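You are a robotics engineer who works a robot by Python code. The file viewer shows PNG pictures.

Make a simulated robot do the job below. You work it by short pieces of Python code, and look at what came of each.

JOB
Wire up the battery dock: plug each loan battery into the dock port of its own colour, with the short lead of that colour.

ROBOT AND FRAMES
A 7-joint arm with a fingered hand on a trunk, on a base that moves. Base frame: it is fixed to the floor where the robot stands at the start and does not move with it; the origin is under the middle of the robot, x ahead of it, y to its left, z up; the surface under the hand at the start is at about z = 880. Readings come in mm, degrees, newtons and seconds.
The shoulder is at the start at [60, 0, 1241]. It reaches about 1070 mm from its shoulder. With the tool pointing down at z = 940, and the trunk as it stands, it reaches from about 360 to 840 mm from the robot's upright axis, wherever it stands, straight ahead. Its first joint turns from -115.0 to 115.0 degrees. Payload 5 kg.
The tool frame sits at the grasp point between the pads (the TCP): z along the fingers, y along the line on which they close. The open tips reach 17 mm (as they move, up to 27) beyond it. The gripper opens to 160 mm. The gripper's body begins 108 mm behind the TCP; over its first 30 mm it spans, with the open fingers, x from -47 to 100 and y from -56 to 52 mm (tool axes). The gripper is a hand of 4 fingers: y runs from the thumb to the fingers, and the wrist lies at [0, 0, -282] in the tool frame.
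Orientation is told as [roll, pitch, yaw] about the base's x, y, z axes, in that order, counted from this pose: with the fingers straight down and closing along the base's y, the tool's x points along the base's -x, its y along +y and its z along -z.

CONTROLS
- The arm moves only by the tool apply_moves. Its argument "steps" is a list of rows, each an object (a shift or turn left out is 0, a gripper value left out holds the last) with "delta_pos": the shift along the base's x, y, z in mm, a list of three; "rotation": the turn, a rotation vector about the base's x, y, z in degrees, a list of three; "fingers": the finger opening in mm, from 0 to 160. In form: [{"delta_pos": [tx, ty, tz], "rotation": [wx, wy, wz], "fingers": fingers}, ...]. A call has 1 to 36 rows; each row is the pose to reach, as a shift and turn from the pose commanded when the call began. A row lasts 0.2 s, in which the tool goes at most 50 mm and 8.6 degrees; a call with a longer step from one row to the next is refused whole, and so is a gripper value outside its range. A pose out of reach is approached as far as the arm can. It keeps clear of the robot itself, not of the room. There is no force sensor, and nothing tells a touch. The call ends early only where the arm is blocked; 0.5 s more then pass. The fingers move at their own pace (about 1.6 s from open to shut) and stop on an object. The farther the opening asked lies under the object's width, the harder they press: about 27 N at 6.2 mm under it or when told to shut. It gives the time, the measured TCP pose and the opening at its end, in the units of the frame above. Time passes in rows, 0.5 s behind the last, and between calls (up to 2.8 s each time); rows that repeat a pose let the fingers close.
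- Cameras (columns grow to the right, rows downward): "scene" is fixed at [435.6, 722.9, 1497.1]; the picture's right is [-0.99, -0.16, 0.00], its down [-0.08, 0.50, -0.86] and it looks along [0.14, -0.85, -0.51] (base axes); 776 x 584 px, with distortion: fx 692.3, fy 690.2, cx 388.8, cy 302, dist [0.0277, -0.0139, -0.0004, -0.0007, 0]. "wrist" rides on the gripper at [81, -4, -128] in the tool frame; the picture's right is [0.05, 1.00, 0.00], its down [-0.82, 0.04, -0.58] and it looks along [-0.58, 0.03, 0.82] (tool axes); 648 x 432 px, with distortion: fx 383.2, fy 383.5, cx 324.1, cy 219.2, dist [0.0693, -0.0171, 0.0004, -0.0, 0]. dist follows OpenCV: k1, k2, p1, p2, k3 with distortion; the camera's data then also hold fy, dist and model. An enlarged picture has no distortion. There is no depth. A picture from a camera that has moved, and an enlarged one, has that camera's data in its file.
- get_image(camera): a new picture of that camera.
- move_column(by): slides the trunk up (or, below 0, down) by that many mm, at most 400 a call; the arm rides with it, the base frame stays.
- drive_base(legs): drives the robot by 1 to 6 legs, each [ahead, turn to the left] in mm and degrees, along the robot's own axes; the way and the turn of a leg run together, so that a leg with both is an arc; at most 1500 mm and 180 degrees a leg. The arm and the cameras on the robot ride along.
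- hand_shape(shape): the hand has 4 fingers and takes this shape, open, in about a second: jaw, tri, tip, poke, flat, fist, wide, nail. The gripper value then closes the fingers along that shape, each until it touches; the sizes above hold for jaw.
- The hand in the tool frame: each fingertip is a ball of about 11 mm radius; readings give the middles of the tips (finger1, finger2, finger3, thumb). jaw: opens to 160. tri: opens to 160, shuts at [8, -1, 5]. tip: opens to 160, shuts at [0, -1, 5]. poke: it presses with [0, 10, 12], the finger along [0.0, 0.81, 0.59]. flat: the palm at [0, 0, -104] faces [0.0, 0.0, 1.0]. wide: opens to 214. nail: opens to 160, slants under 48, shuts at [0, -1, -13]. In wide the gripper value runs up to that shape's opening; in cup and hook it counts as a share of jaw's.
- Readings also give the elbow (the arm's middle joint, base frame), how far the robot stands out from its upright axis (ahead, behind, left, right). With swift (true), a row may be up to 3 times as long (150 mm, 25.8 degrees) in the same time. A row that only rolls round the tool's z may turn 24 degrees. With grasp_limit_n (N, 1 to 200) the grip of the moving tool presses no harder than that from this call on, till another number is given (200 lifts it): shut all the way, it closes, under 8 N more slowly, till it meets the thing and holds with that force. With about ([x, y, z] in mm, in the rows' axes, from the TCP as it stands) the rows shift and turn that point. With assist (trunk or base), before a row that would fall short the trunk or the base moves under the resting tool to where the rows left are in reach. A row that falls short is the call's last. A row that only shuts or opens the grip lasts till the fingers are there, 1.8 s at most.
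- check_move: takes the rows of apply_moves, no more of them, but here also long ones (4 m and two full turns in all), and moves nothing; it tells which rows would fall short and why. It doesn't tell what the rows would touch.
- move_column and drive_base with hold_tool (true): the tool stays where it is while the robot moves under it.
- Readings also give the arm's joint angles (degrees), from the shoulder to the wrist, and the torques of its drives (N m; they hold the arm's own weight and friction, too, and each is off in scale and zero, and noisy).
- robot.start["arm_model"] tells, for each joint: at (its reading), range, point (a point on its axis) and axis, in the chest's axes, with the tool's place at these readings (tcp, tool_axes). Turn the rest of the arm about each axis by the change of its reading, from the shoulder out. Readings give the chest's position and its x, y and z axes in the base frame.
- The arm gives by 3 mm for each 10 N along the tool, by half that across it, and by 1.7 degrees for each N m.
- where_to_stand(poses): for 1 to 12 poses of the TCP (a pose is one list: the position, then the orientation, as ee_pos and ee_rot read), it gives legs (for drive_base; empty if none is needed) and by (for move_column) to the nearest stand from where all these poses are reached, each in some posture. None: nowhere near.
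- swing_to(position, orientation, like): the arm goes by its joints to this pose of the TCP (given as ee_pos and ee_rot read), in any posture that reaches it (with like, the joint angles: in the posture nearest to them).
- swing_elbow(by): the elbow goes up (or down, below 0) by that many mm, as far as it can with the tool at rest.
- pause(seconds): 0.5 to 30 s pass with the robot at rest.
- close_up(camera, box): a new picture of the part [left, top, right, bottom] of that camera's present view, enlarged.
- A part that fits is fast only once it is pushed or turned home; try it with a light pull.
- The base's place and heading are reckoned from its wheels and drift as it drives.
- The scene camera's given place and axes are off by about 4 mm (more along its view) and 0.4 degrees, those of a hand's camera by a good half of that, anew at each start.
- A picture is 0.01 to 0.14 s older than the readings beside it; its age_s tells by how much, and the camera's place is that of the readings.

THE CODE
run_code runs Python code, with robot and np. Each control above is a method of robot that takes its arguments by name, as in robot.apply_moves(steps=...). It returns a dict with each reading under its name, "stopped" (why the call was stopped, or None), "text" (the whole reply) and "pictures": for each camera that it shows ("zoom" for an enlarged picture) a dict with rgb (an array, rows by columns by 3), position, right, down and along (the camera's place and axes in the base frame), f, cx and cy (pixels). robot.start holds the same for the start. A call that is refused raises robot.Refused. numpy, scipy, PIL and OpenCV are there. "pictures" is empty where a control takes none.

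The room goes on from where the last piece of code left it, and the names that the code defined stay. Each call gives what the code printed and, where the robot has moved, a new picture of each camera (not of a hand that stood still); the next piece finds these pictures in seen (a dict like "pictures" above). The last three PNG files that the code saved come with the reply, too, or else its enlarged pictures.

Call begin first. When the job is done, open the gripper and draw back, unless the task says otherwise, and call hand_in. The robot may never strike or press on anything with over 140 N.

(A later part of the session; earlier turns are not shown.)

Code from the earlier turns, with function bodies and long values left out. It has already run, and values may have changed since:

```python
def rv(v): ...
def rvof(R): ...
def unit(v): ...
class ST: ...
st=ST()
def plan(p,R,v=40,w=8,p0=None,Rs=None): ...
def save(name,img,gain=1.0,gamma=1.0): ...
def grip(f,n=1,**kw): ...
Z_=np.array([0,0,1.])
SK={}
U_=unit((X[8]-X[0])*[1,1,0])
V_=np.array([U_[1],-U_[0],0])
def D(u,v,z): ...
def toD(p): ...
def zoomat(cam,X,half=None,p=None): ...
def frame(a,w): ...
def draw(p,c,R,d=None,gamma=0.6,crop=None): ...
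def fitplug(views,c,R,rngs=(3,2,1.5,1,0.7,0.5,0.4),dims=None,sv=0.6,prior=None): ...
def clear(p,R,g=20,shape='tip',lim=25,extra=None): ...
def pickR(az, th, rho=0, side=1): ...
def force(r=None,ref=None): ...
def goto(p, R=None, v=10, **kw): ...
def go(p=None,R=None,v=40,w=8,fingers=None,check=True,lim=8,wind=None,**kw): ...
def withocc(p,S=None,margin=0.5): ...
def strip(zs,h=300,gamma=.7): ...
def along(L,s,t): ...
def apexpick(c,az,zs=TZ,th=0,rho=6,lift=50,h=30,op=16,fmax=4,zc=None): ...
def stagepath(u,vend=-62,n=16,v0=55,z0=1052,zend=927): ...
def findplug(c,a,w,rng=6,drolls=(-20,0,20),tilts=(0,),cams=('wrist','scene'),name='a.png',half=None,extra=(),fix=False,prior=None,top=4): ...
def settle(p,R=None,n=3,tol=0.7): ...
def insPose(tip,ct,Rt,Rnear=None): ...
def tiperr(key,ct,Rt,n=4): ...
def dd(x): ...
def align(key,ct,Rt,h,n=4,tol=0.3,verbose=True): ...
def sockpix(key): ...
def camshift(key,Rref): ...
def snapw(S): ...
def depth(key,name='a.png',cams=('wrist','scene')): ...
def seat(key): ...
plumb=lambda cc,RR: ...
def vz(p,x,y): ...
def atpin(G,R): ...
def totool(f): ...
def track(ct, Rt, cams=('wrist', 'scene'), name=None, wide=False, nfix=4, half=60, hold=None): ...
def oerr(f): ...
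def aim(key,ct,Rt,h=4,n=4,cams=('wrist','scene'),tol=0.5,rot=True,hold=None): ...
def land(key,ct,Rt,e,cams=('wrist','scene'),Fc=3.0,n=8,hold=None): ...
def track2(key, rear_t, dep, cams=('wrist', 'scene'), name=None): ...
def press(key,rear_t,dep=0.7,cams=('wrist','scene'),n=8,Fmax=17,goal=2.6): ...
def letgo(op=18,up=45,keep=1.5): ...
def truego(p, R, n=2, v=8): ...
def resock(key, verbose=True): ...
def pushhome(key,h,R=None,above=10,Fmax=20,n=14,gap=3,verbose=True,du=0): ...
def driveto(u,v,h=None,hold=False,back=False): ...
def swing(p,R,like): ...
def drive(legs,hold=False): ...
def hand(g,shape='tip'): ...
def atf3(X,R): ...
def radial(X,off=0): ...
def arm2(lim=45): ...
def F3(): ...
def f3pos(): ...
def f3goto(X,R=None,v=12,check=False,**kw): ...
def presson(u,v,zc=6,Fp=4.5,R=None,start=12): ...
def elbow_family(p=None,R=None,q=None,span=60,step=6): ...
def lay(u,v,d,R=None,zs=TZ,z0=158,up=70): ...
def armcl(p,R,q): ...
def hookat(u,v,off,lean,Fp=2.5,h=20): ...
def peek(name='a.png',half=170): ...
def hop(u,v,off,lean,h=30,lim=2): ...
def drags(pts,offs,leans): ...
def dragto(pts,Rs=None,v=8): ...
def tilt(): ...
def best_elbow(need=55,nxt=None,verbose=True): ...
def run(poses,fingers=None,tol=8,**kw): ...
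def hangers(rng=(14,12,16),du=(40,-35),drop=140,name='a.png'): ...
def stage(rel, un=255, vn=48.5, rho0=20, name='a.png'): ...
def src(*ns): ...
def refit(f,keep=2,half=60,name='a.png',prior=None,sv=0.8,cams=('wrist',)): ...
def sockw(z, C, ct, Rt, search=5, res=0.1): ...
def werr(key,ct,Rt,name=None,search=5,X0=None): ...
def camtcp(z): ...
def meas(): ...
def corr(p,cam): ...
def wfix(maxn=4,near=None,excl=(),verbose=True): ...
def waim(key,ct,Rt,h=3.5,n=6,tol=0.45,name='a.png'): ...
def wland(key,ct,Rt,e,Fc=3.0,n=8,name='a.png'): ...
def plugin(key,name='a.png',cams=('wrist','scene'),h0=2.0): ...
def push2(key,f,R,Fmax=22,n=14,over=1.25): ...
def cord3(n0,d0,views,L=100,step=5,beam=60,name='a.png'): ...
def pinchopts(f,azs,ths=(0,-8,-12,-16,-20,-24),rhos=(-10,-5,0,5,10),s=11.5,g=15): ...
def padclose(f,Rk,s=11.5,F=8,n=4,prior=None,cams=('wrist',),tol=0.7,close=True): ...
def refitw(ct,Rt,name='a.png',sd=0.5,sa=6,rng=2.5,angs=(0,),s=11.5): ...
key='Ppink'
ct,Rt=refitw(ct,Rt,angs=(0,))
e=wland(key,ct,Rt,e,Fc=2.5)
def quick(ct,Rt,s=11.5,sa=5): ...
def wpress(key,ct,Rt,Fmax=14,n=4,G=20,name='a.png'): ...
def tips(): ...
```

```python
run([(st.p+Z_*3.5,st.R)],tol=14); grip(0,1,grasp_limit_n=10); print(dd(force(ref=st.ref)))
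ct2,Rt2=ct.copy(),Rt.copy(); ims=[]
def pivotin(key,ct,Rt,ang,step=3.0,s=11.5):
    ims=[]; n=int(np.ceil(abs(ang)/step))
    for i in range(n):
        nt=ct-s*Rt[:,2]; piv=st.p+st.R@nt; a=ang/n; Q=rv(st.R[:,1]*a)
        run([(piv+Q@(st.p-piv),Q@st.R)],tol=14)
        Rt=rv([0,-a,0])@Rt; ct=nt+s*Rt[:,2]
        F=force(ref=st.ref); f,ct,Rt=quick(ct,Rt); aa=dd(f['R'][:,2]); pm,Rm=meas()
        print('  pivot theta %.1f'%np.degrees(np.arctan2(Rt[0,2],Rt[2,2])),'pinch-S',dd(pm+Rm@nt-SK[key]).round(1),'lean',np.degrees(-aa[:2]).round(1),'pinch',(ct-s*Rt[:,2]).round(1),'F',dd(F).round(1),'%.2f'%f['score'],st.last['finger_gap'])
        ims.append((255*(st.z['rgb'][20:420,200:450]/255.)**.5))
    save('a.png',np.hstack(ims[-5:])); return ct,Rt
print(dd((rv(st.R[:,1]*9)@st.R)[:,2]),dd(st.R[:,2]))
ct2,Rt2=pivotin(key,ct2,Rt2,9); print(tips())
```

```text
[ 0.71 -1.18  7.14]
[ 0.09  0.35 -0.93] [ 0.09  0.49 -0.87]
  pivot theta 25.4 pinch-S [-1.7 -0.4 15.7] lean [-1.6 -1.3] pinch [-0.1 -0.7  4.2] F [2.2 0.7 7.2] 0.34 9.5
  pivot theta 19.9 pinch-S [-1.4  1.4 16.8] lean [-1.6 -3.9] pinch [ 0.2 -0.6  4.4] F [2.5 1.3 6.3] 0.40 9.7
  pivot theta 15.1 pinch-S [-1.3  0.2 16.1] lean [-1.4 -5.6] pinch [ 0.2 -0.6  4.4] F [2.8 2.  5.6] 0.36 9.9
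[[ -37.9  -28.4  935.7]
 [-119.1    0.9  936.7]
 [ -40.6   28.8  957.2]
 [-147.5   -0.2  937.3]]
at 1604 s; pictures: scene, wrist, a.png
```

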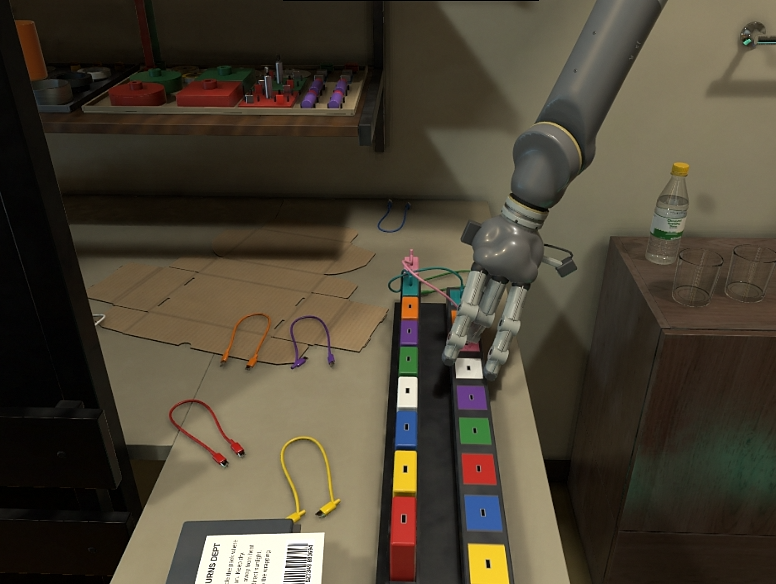

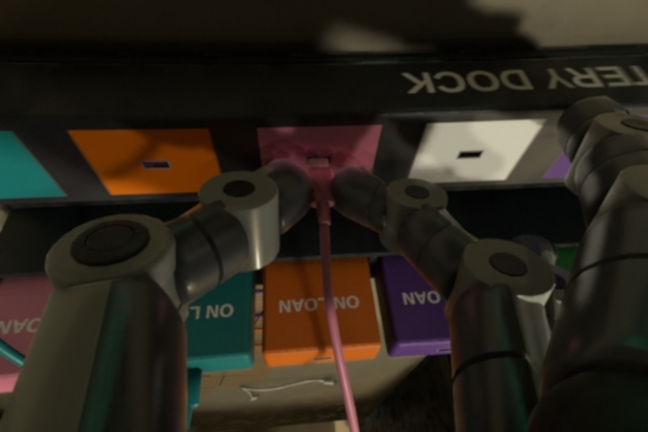

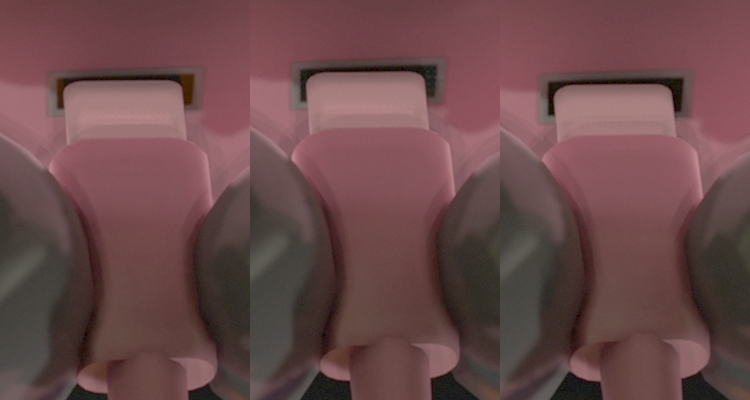

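```python
run([(st.p+U_*0.8,st.R)],tol=14)
ct2,Rt2=pivotin(key,ct2,Rt2,9)
def wpress(key,nt,Fmax=14,n=8,G=20,name='b.png',zmin=13.0):
    if G: grip(0,1,grasp_limit_n=G)
    ims=[]; E=[]
    for i in range(n):
        pm,Rm=meas(); E.append(pm+Rm@nt-SK[key]); lat=np.r_[np.mean(E[-3:],0)[:2],0]; lat*=0.3*(np.linalg.norm(lat)>0.8)*getattr(st,'steer',1)
        run([(st.p-1.3*Z_-lat,st.R)],tol=14); F=force(ref=st.ref); pm,Rm=meas(); z=zoomat('wrist',pm+Rm@nt-Z_*7,54); e=pm+Rm@nt-SK[key]
        print('  press pinch-S',dd(e).round(1),'F',dd(F).round(1),st.last['finger_gap'])
        ims.append((255*(z['rgb'][20:420,200:450]/255.)**.5))
        if F[2]>Fmax or e[2]<zmin: break
    if name: save(name,np.hstack(ims[-5:]))
wpress(key,ct2-11.5*Rt2[:,2]); print(tips())
```

```text
pivot theta 12.5 pinch-S [-0.5  1.3 15.4] lean [-0.2 -5.4] pinch [ 0.4 -0.7  4.5] F [2.3 2.2 3.6] 0.47 9.9
  pivot theta 9.1 pinch-S [-0.1  0.5 15.1] lean [ 0.2 -5.6] pinch [ 0.3 -0.7  4.5] F [3.3 2.5 2.7] 0.46 9.9
  pivot theta 6.4 pinch-S [-0.3  0.5 14.7] lean [-0.6 -5.3] pinch [ 0.2 -0.7  4.4] F [4.4 1.7 3.5] 0.44 10.0
  press pinch-S [-0.6  0.5 14.8] F [2.7 1.9 5.6] 9.2
  press pinch-S [-0.9  1.2 14.9] F [ 3.   1.2 10.7] 9.2
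  press pinch-S [-1.   1.2 14.8] F [ 1.3  2.  11.6] 9.3
  press pinch-S [-1.   1.3 15.1] F [ 1.7  1.1 14.8] 9.2
[[ -37.6  -27.9  939.4]
 [-119.9    1.6  937.4]
 [ -39.2   32.1  950.6]
 [-147.1    1.1  936.5]]
at 1609 s; pictures: scene, wrist, a.png, b.png
```

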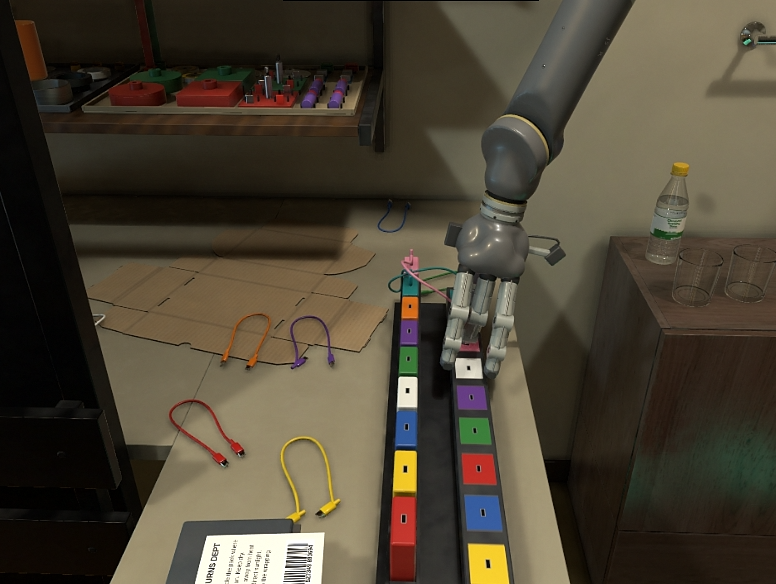

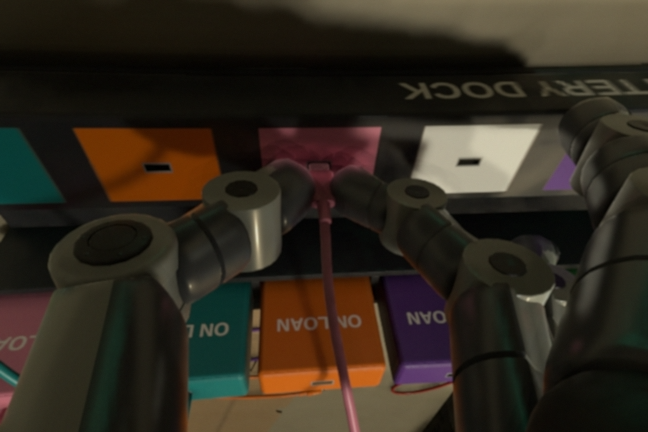

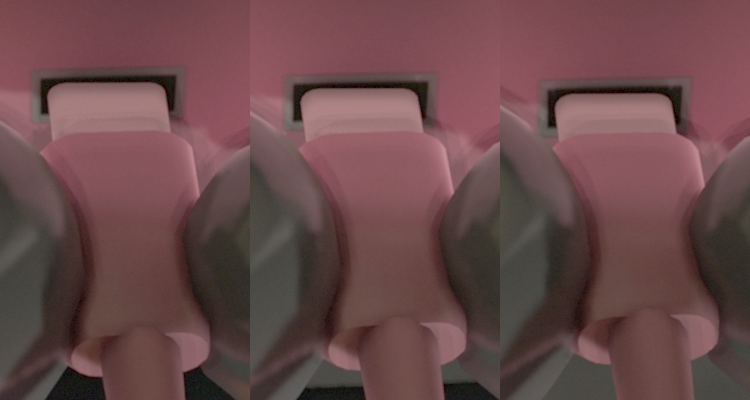

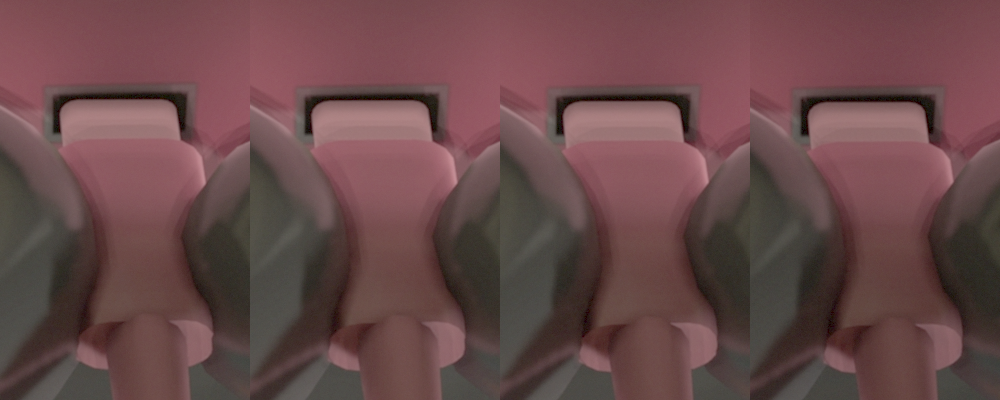

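```python
run([(st.p+Z_*3,st.R)],tol=14); print(dd(force(ref=st.ref)))
pm,Rm=meas(); S=SK[key]
z=withocc(zoomat('wrist',S+Z_*16,66),margin=0); z['sv']=0.01
X,s=sockw(z,S,ct2,Rt2,3); print(dd(X-S),s)
res=[]
for tv in (-8,0,8,16):
    a=unit(-Z_-V_*np.tan(np.radians(tv))); c=X-Z_*0.6-7.2*a
    pr=lambda cc,RR: np.r_[(cc+7.2*RR[:,2]-X+Z_*0.6)/[0.3,0.3,0.6]*2]
    f=fitplug([z],c,frame(a,U_),rngs=(2,1.2,.8,.5,.4),prior=pr); res.append(f)
    print(tv,'lean',np.degrees(-dd(f['R'][:,2])[:2]).round(1),'tip',dd(f['c']+7.2*f['R'][:,2]-X),'yaw %.1f'%np.degrees(f['R'][:,0]@V_),'%.2f'%f['score'])
f=max(res,key=lambda f:f['score'])
save('a.png',np.hstack([draw(z,f['c'],f['R']),(255*(z['rgb']/255.)**.6)]))
save('b.png',zoomat('scene',S+Z_*20,30)['rgb'],gamma=.6)
```

```text
[3.37 1.79 7.77]
[-0.7  0.6  0. ] 2.7676851749420166
-8 lean [-1.1 -6.9] tip [ 0.02  0.11 -0.15] yaw -1.1 0.45
0 lean [-0.5 -1.8] tip [ 0.02 -0.06 -0.64] yaw -3.7 0.28
8 lean [-0.7 -1.9] tip [ 0.05 -0.06 -0.62] yaw 0.0 0.21
16 lean [ 2.1 26.9] tip [-0.13 -0.04 -0.91] yaw 12.0 0.27
at 1609 s; pictures: scene, wrist, a.png, b.png
```

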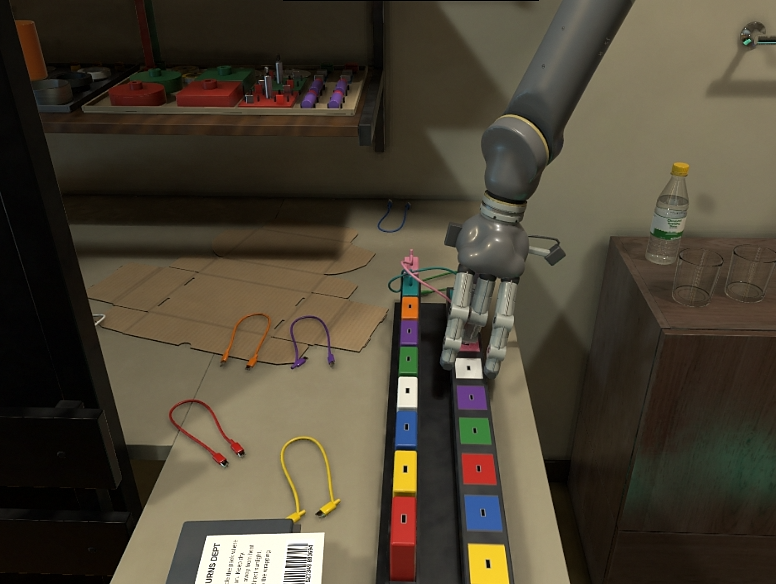

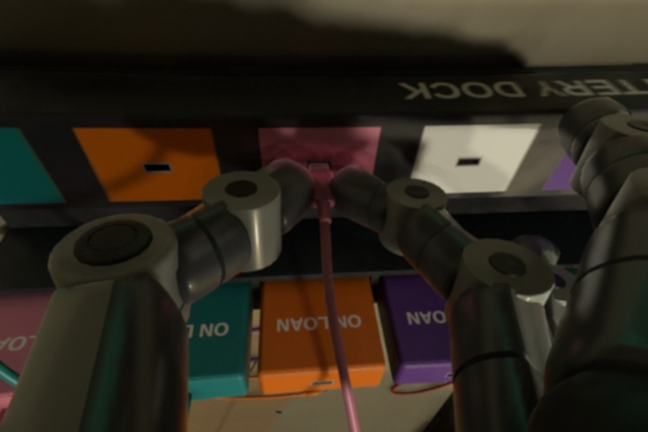

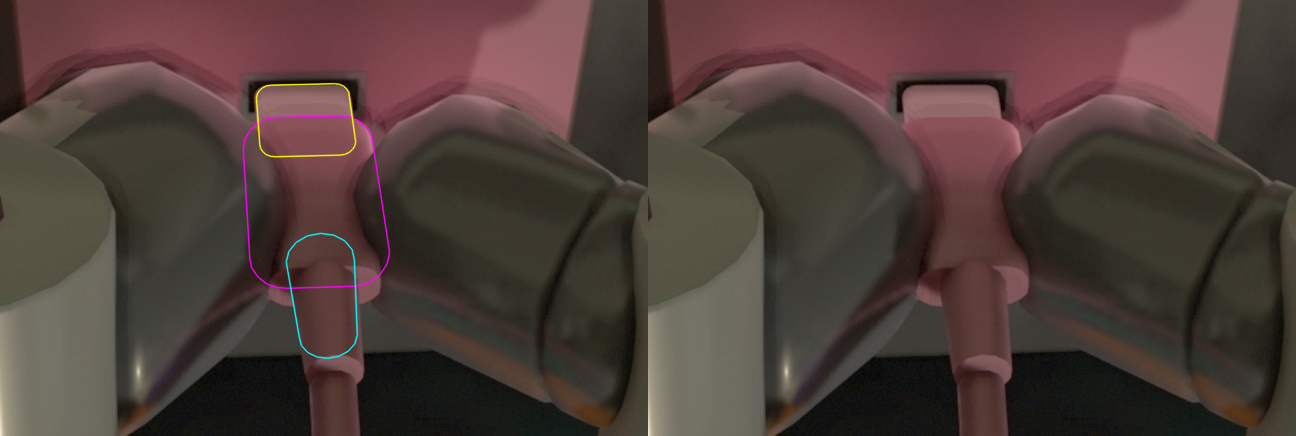

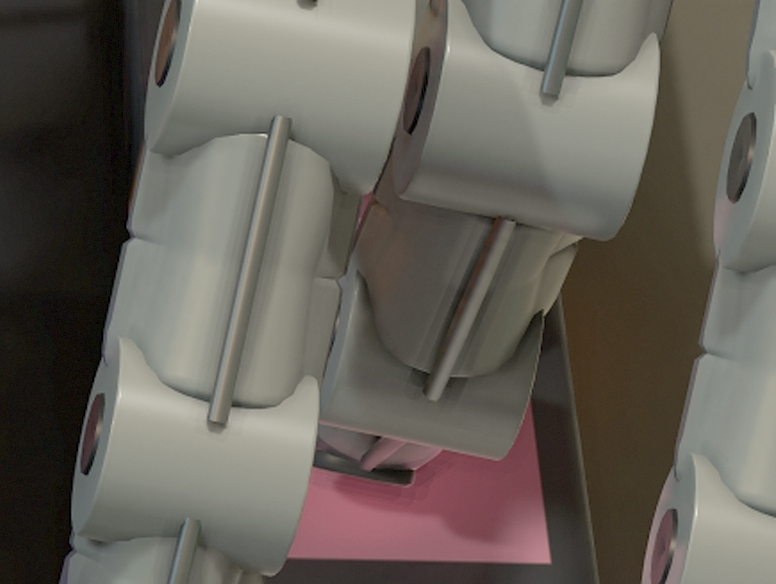

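```python
nt=ct2-11.5*Rt2[:,2]
def steps(key,nt,ds,name='a.png'):
    ims=[]
    for d in ds:
        run([(st.p+U_*d[0]+V_*d[1]+Z_*d[2],st.R)],tol=16); F=force(ref=st.ref); pm,Rm=meas(); z=zoomat('wrist',pm+Rm@nt-Z_*3,54); e=pm+Rm@nt-SK[key]
        print('  pinch-S',dd(e).round(1),'F',dd(F).round(1),st.last['finger_gap'])
        ims.append((255*(z['rgb'][0:432,200:450]/255.)**.5))
    save(name,np.hstack(ims[-5:]))
steps(key,nt,[(0,-1,0),(0,-1,-1),(0,-0.5,-1.3),(0,0,-1.3)])
```

```text
pinch-S [-0.8  0.4 14.5] F [2.8 4.7 5.1] 8.9
  pinch-S [-1.4  1.4 15.4] F [ 3.2  6.1 10.5] 8.9
  pinch-S [-0.7  0.1 15.1] F [ 3.7  7.  10.7] 8.8
  pinch-S [-1.   0.1 14.8] F [ 3.5  6.5 13.7] 9.2
at 1612 s; pictures: scene, wrist, a.png
```

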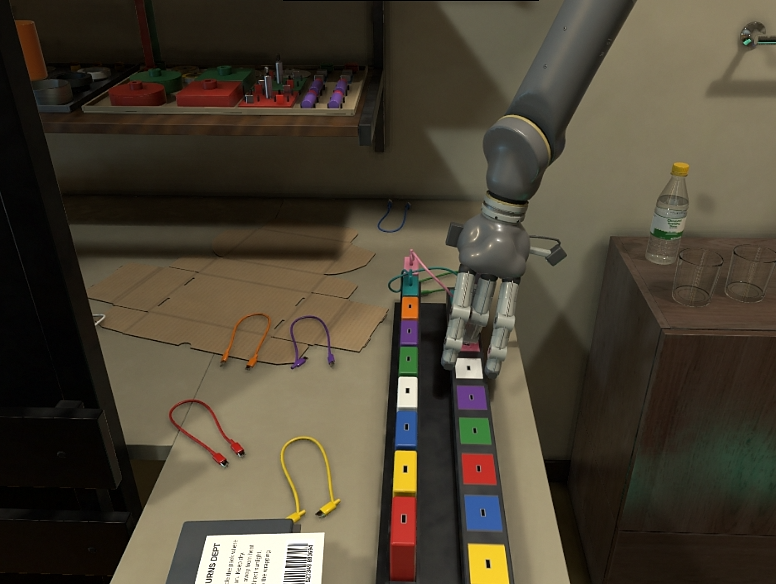

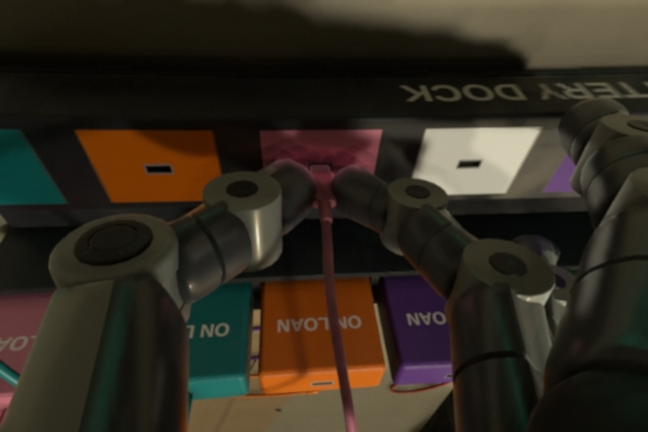

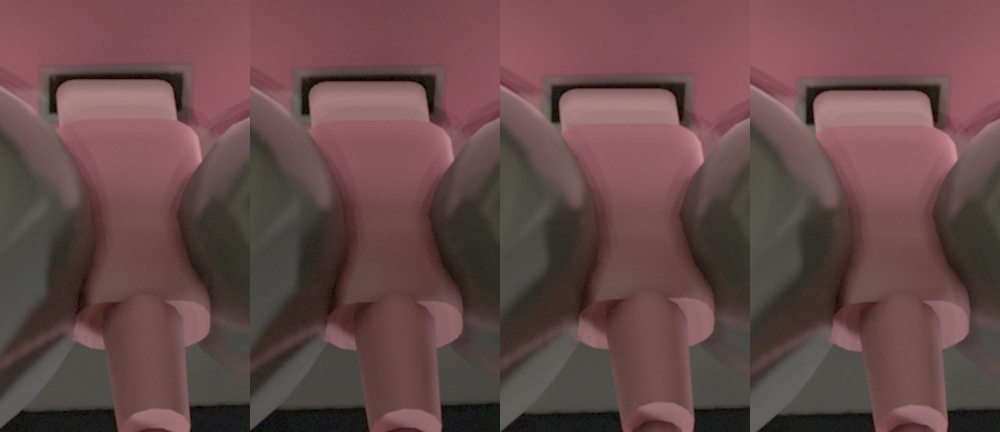

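```python
run([(st.p+Z_*3+V_*2.2,st.R)],tol=14); grip(0,1,grasp_limit_n=12)
piv=st.p+st.R@nt; Rn=pickR(187,-1,1.0); print(dd(rvof(Rn@st.R.T)))
R1=st.R; w=rvof(Rn@R1.T); w[2]=0; p1=st.p.copy()
for i in (1,2,3,4):
    Q=rv(w*i/4); run([(piv+Q@(p1-piv),Q@R1)],tol=14); pm,Rm=meas(); print(dd(pm+Rm@nt-SK[key]).round(1),dd(force(ref=st.ref)).round(1))
grip(0,1,grasp_limit_n=20)
steps(key,nt,[(0,0,0),(0,0,-1.3),(0,0,-1.3),(0,0,-1.3)]); print(tips())
```

```text
[10.6  -4.72  0.78]
[ 0.1  0.3 13.2] [4.4 3.1 5.6]
[ 0.1  0.5 14.1] [6.  2.2 4.1]
[ 0.3  0.4 14.4] [6.4 3.  1.6]
[ 0.   0.3 13.8] [ 7.8  2.8 -0.8]
  pinch-S [-0.2  0.  13.6] F [ 6.4  2.5 -1.9] 8.7
  pinch-S [ 0.2 -0.8 12.3] F [6.8 1.9 3.5] 8.7
  pinch-S [ 0.  -0.3 12.1] F [6.7 2.8 4.4] 8.7
  pinch-S [-0.4  0.  12.7] F [6.9 1.4 8.7] 8.8
[[ -36.9  -28.3  933.2]
 [-117.6   -0.   932.6]
 [ -37.9   31.9  934.9]
 [-146.     0.3  935.3]]
at 1620 s; pictures: scene, wrist, a.png
```

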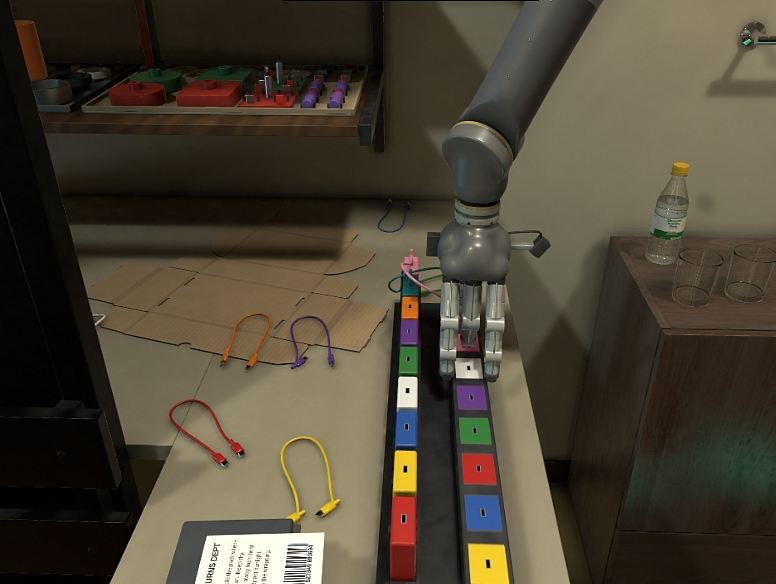

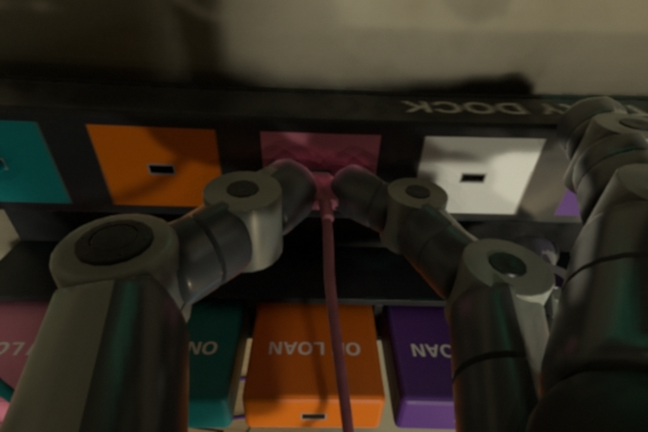

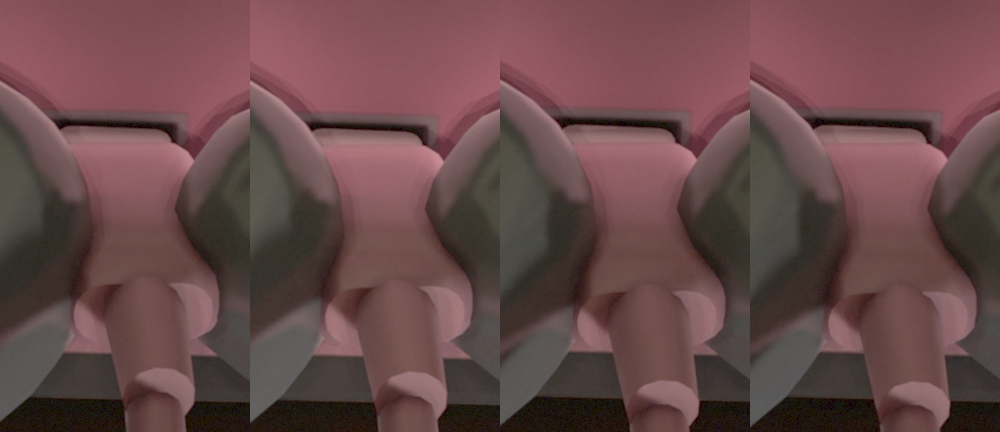

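```python
def release(up=38):
    e=meas()[0]-st.p; print('cmd-meas',dd(-e)); run([(st.p+Z_*min(max(e[2]+0.8,0),5),st.R)],tol=20); grip(18,2); run(plan(st.p+Z_*up,st.R,v=8),tol=20)
release(50)
f=plugin(key)
```

```text
cmd-meas [ 1.55  1.22 -4.33]
Ppink showing 4.0 lean u,v [ 7.6 -1.7] rear [ 2.78 -0.94 20.36] score 0.57
at 1624 s; pictures: scene, wrist, a.png
```

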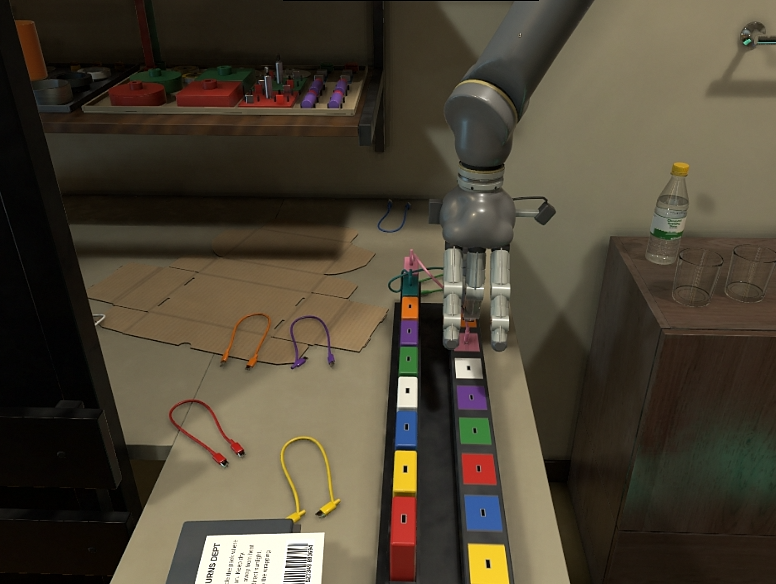

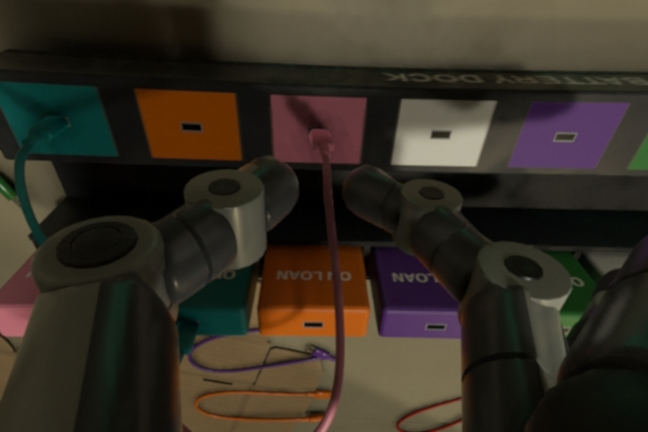

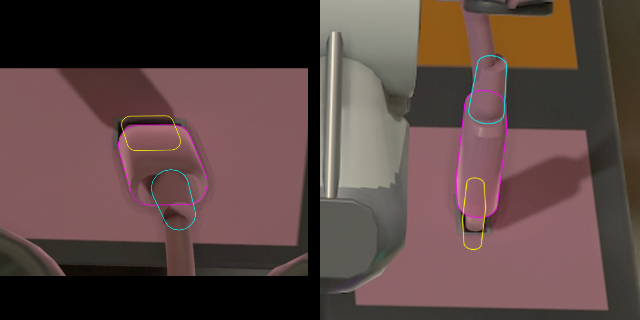

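```python
push2(key,f,pickR(187,0,0))
run(plan(st.p+Z_*15,st.R,v=15))
f=plugin(key)
```

```text
[-0.9 -0.6 -0.5] [(36.7, -1, 0, 1), (36.1, 1, 0, 1), (34.7, 4, -1, 2), (34.0, 6, 1, 1), (35.5, 8, 3, 1), (34.5, 9, 3, 2), (34.7, 11, 4, 1), (33.9, 14, 6, 1), (34.1, 18, 5, 2), (32.7, 23, 6, 1)]
Ppink showing 4.0 lean u,v [ 4.1 -1.7] rear [ 1.64 -0.82 20.43] score 0.65
at 1638 s; pictures: scene, wrist, a.png
```

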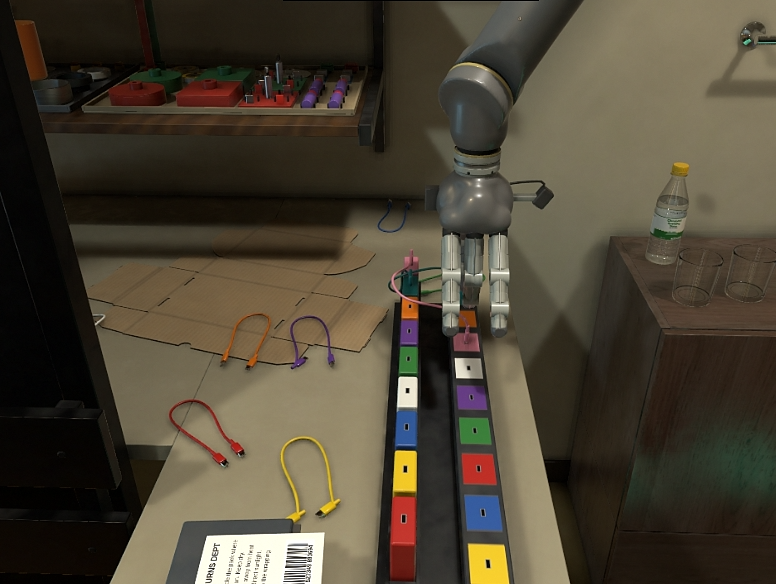

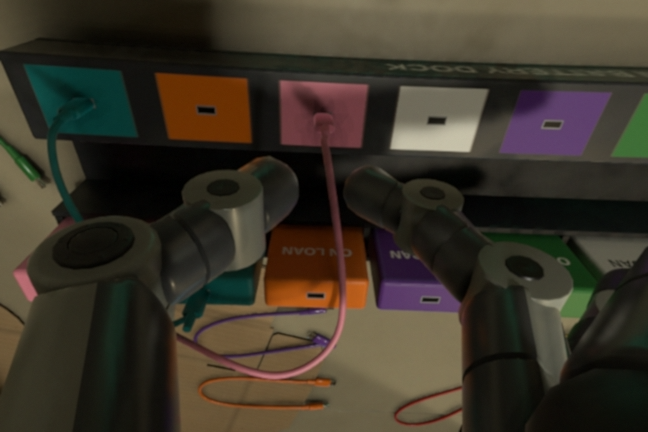

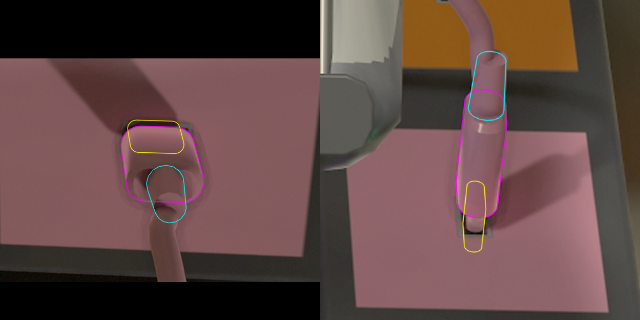

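```python
push2(key,f,pickR(187,0,0),Fmax=30,over=0.6,n=16)
run(plan(st.p+Z_*15,st.R,v=15))
f=plugin(key)
```

```text
[-0.4  0.3 -0.8] [(37.3, 1, 0, 0), (36.9, 5, 0, 0), (36.8, 5, 1, 0), (37.7, 8, 2, 0), (36.6, 9, 2, 0), (36.4, 11, 3, 1), (34.9, 12, 2, 0), (34.7, 16, 3, 0), (34.4, 16, 1, 0), (34.0, 20, 2, -2), (32.8, 20, 1, -1), (33.5, 21, 0, -2), (33.3, 26, 3, -2), (32.8, 28, 2, -1), (32.3, 31, 2, -2)]
Ppink showing -0.0 lean u,v [0.6 1. ] rear [ 0.43  0.2  16.5 ] score 0.55
at 1654 s; pictures: scene, wrist, a.png
```

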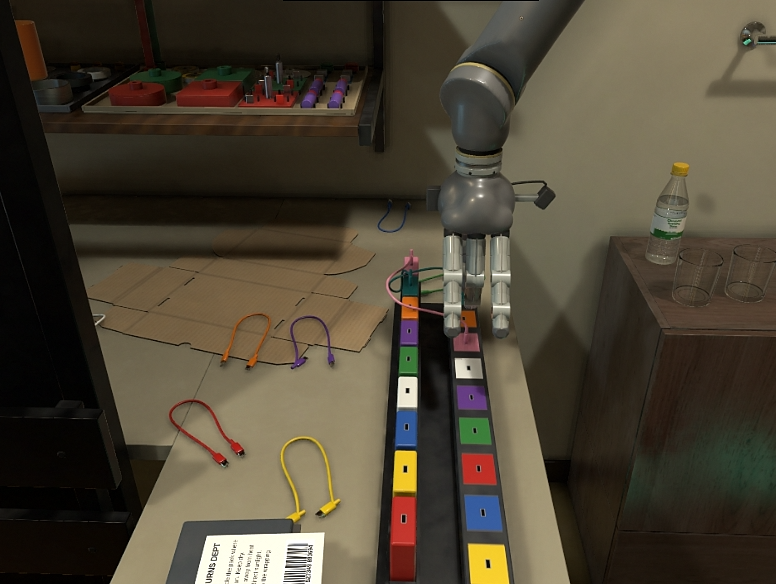

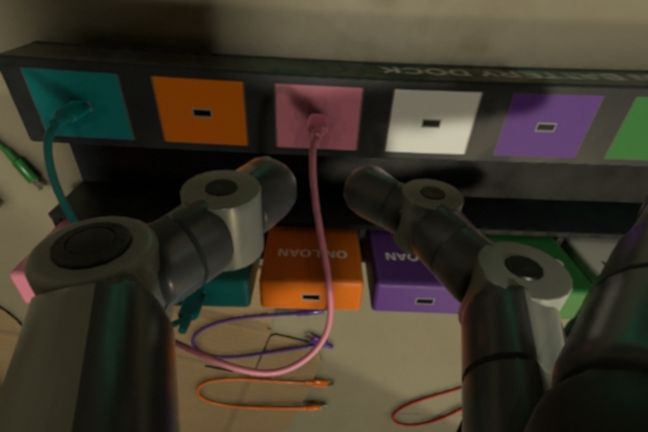

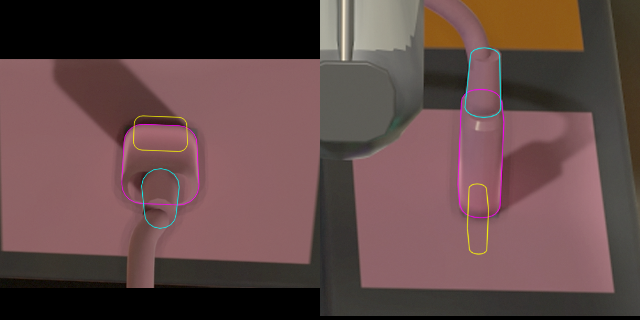

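```python
seat('Ppink')
go(D(-150,10,1090),pickR(187,0,0),v=20)
n0=SK['Ppink']+Z_*16.5
Vc=[withocc(zoomat('wrist',D(-160,70,990),220)),withocc(zoomat('scene',D(-170,60,985),70))]
save('b.png',strip(Vc,430),gamma=.6)
```

```text
at 1655 s; pictures: scene, wrist, b.png
```

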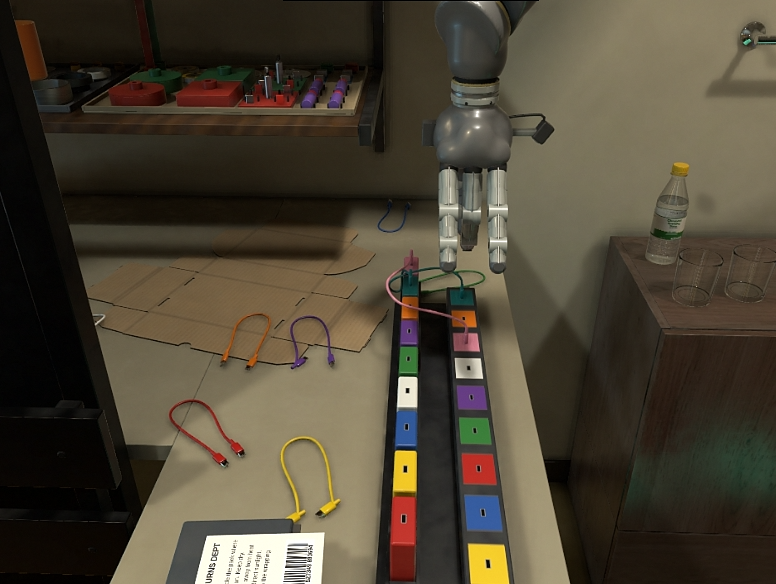

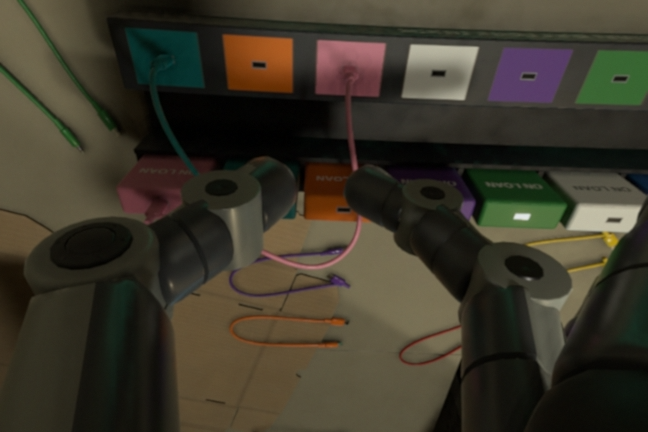

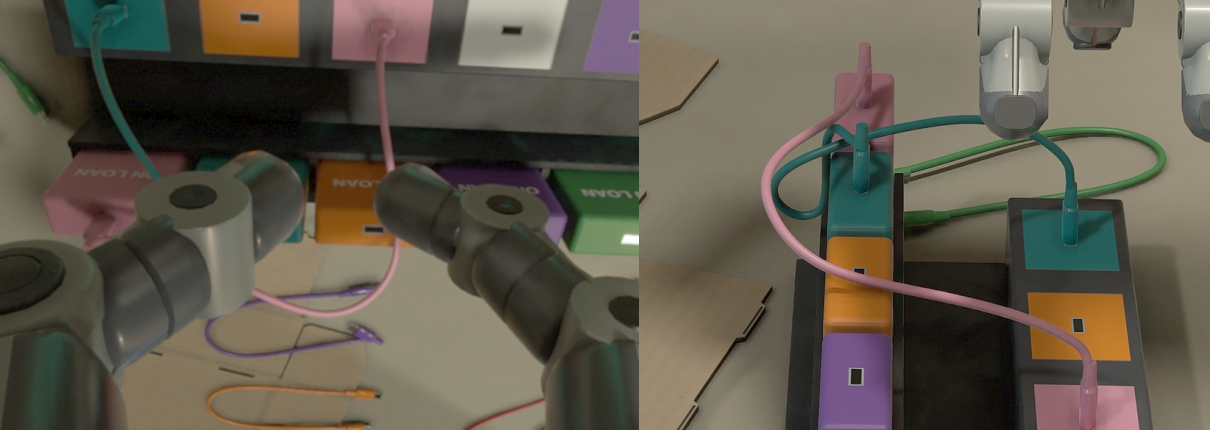

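```python
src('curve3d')
go(D(-122,-10,1075),pickR(187,0,10),v=20)
Vc=[withocc(zoomat('wrist',D(-130,60,975),170)),withocc(zoomat('scene',D(-150,55,975),60))]
P=cord3(n0+Z_*10+V_*2,Z_+V_,Vc,L=120); print(np.array([toD(x) for x in P])[::2].round(1))
```

```text
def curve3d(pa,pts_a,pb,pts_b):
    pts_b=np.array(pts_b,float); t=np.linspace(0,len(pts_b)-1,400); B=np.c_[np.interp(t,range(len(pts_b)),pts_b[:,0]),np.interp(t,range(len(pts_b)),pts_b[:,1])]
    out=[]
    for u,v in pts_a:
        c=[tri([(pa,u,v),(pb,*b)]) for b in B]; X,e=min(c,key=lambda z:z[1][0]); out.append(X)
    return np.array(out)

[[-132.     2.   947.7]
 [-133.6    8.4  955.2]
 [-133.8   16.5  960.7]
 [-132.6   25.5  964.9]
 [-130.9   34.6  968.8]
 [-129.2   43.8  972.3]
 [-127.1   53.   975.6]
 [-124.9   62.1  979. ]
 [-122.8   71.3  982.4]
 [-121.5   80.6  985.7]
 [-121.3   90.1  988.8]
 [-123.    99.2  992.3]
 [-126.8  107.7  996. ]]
at 1656 s; pictures: scene, wrist, a.png
```

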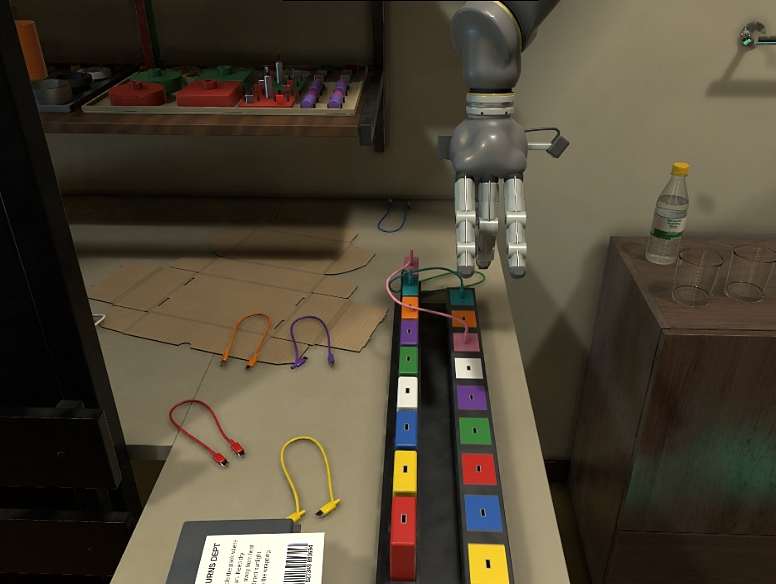

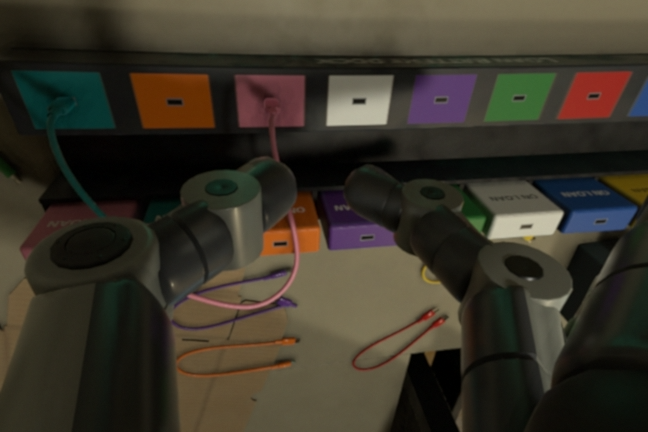

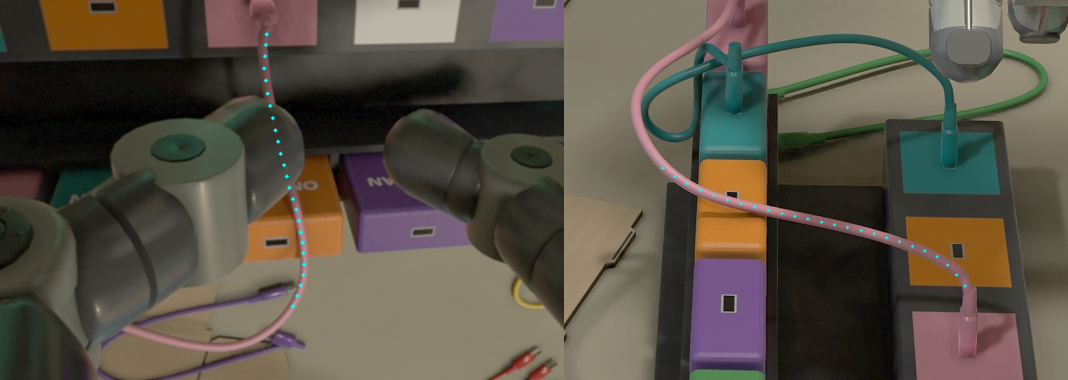

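```python
Rk=pickR(185,-5,15); G=D(-128,49,974); G2=D(-164,47,966)
print(clear(atpin(G,Rk),Rk,16,'tip',15),clear(atpin(G2,Rk),Rk,4,'tip',15))
go(atpin(G+Z_*45,Rk),Rk,v=20); goto(atpin(G,Rk),Rk,v=8,lim=2); z1=zoomat('wrist',G,90)
r=grip(0,2,grasp_limit_n=4); print(r['finger_gap'],tips())
off=st.p-meas()[0]
run(plan(atpin(D(-148,45,979),Rk)+off,Rk,v=6)); run(plan(atpin(D(-165,42,976),Rk)+off,Rk,v=6)); z2=zoomat('wrist',G2,120); print(tips())
save('a.png',strip([z1,z2],330),gamma=.6)
```

```text
[(10.3, 'thumb', 'bats'), (10.6, 'finger', 'bats')] [(12.0, 'thumb', 'bats'), (12.5, 'finger', 'bats')]
0.0 [[  -8.4   21.1 1021.9]
 [-115.9   49.7  972.1]
 [ -12.1   81.6 1026.4]
 [-138.7   48.4  967.8]]
[[ -61.9   17.  1008.7]
 [-155.    44.4  976.6]
 [ -65.9   76.6 1013.8]
 [-177.9   43.   975. ]]
at 1663 s; pictures: scene, wrist, a.png
```

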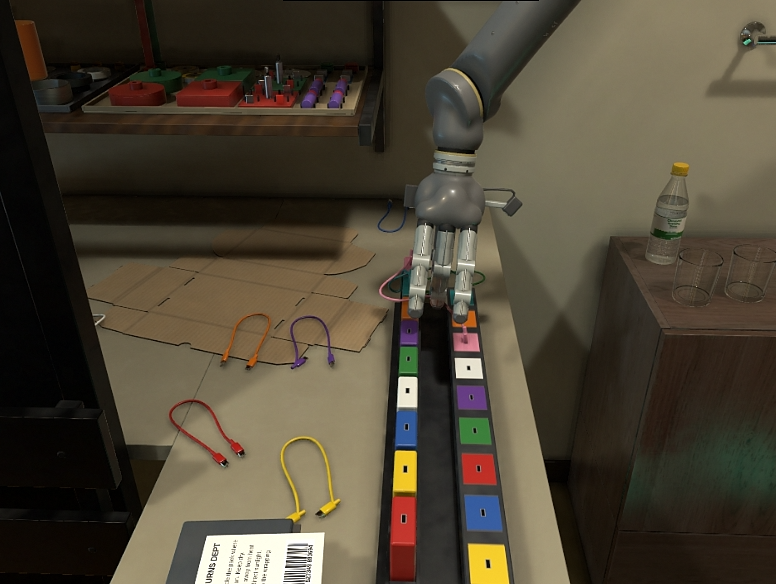

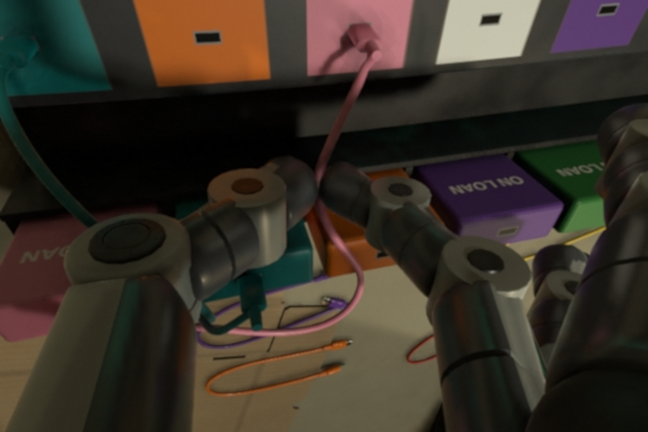

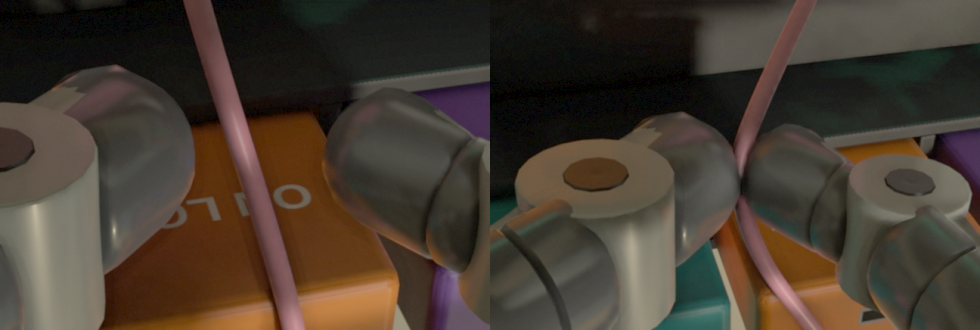

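```python
R2=pickR(165,-5,17); print(clear(atpin(D(-165,46,964),R2),R2,4,'tip',15))
run(plan(atpin(D(-165,43,976),R2)+off,R2,v=6,w=4)); run(plan(atpin(D(-165,47,963),R2)+off,R2,v=4)); print(tips())
save('a.png',strip([zoomat('wrist',D(-165,80,980),150),zoomat('scene',D(-165,90,980),40)],380),gamma=.6)
```

```text
[(6.0, 'finger', 'bats'), (13.8, 'outer', 'bats')]
[[ -61.6   60.4  998. ]
 [-157.7   54.4  963.4]
 [ -86.1  114.8 1003.1]
 [-178.7   45.2  961.1]]
at 1665 s; pictures: scene, wrist, a.png
```

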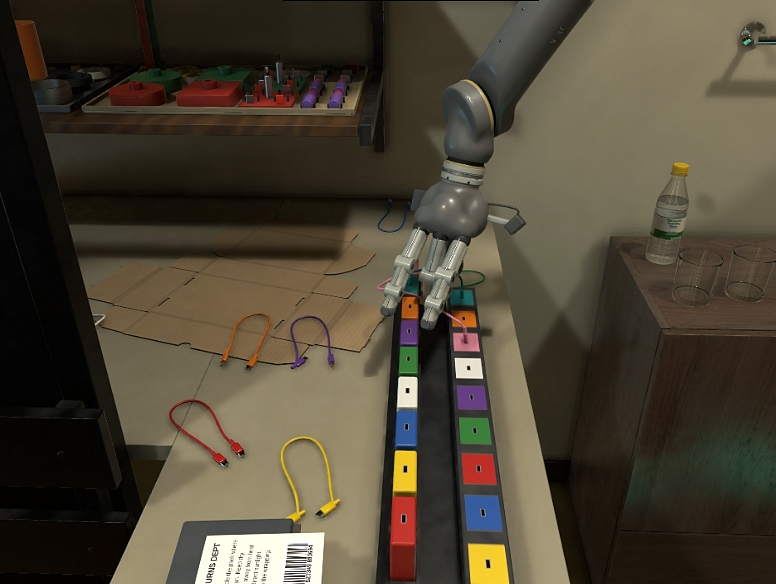

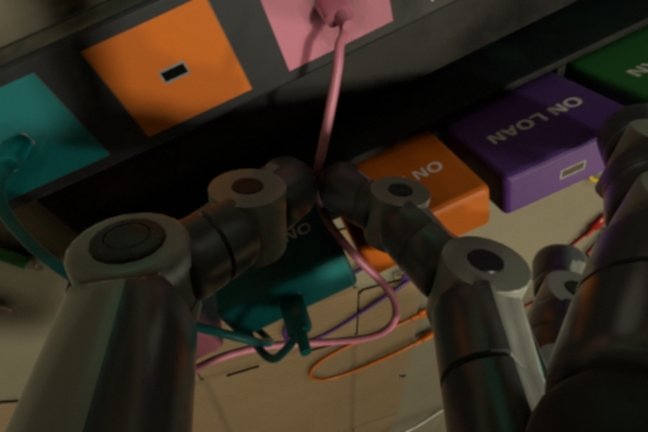

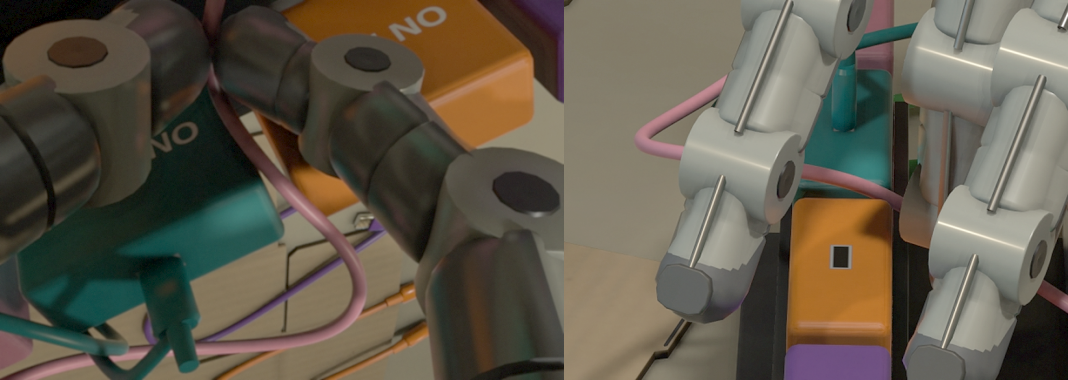

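```python
R2=pickR(167,-5,25); print(clear(atpin(D(-165,48,948),R2),R2,14,'tip',15))
run(plan(atpin(D(-166,47,949),R2)+off,R2,v=4,w=3)); print(tips())
grip(14,2); run(plan(st.p+Z_*30-V_*3,st.R,v=8)); run(plan(st.p+Z_*80,st.R,v=15))
save('a.png',strip([zoomat('wrist',D(-165,80,980),150),zoomat('scene',D(-165,60,980),55)],380),gamma=.6)
```

```text
[(3.1, 'finger', 'bats'), (12.0, 'thumb', 'dock'), (12.5, 'outer', 'bats'), (14.4, 'thumb', 'rack')]
[[ -67.4   53.   998.4]
 [-158.1   52.3  951.2]
 [ -90.6  108.  1003.2]
 [-178.8   44.1  945.6]]
at 1672 s; pictures: scene, wrist, a.png
```

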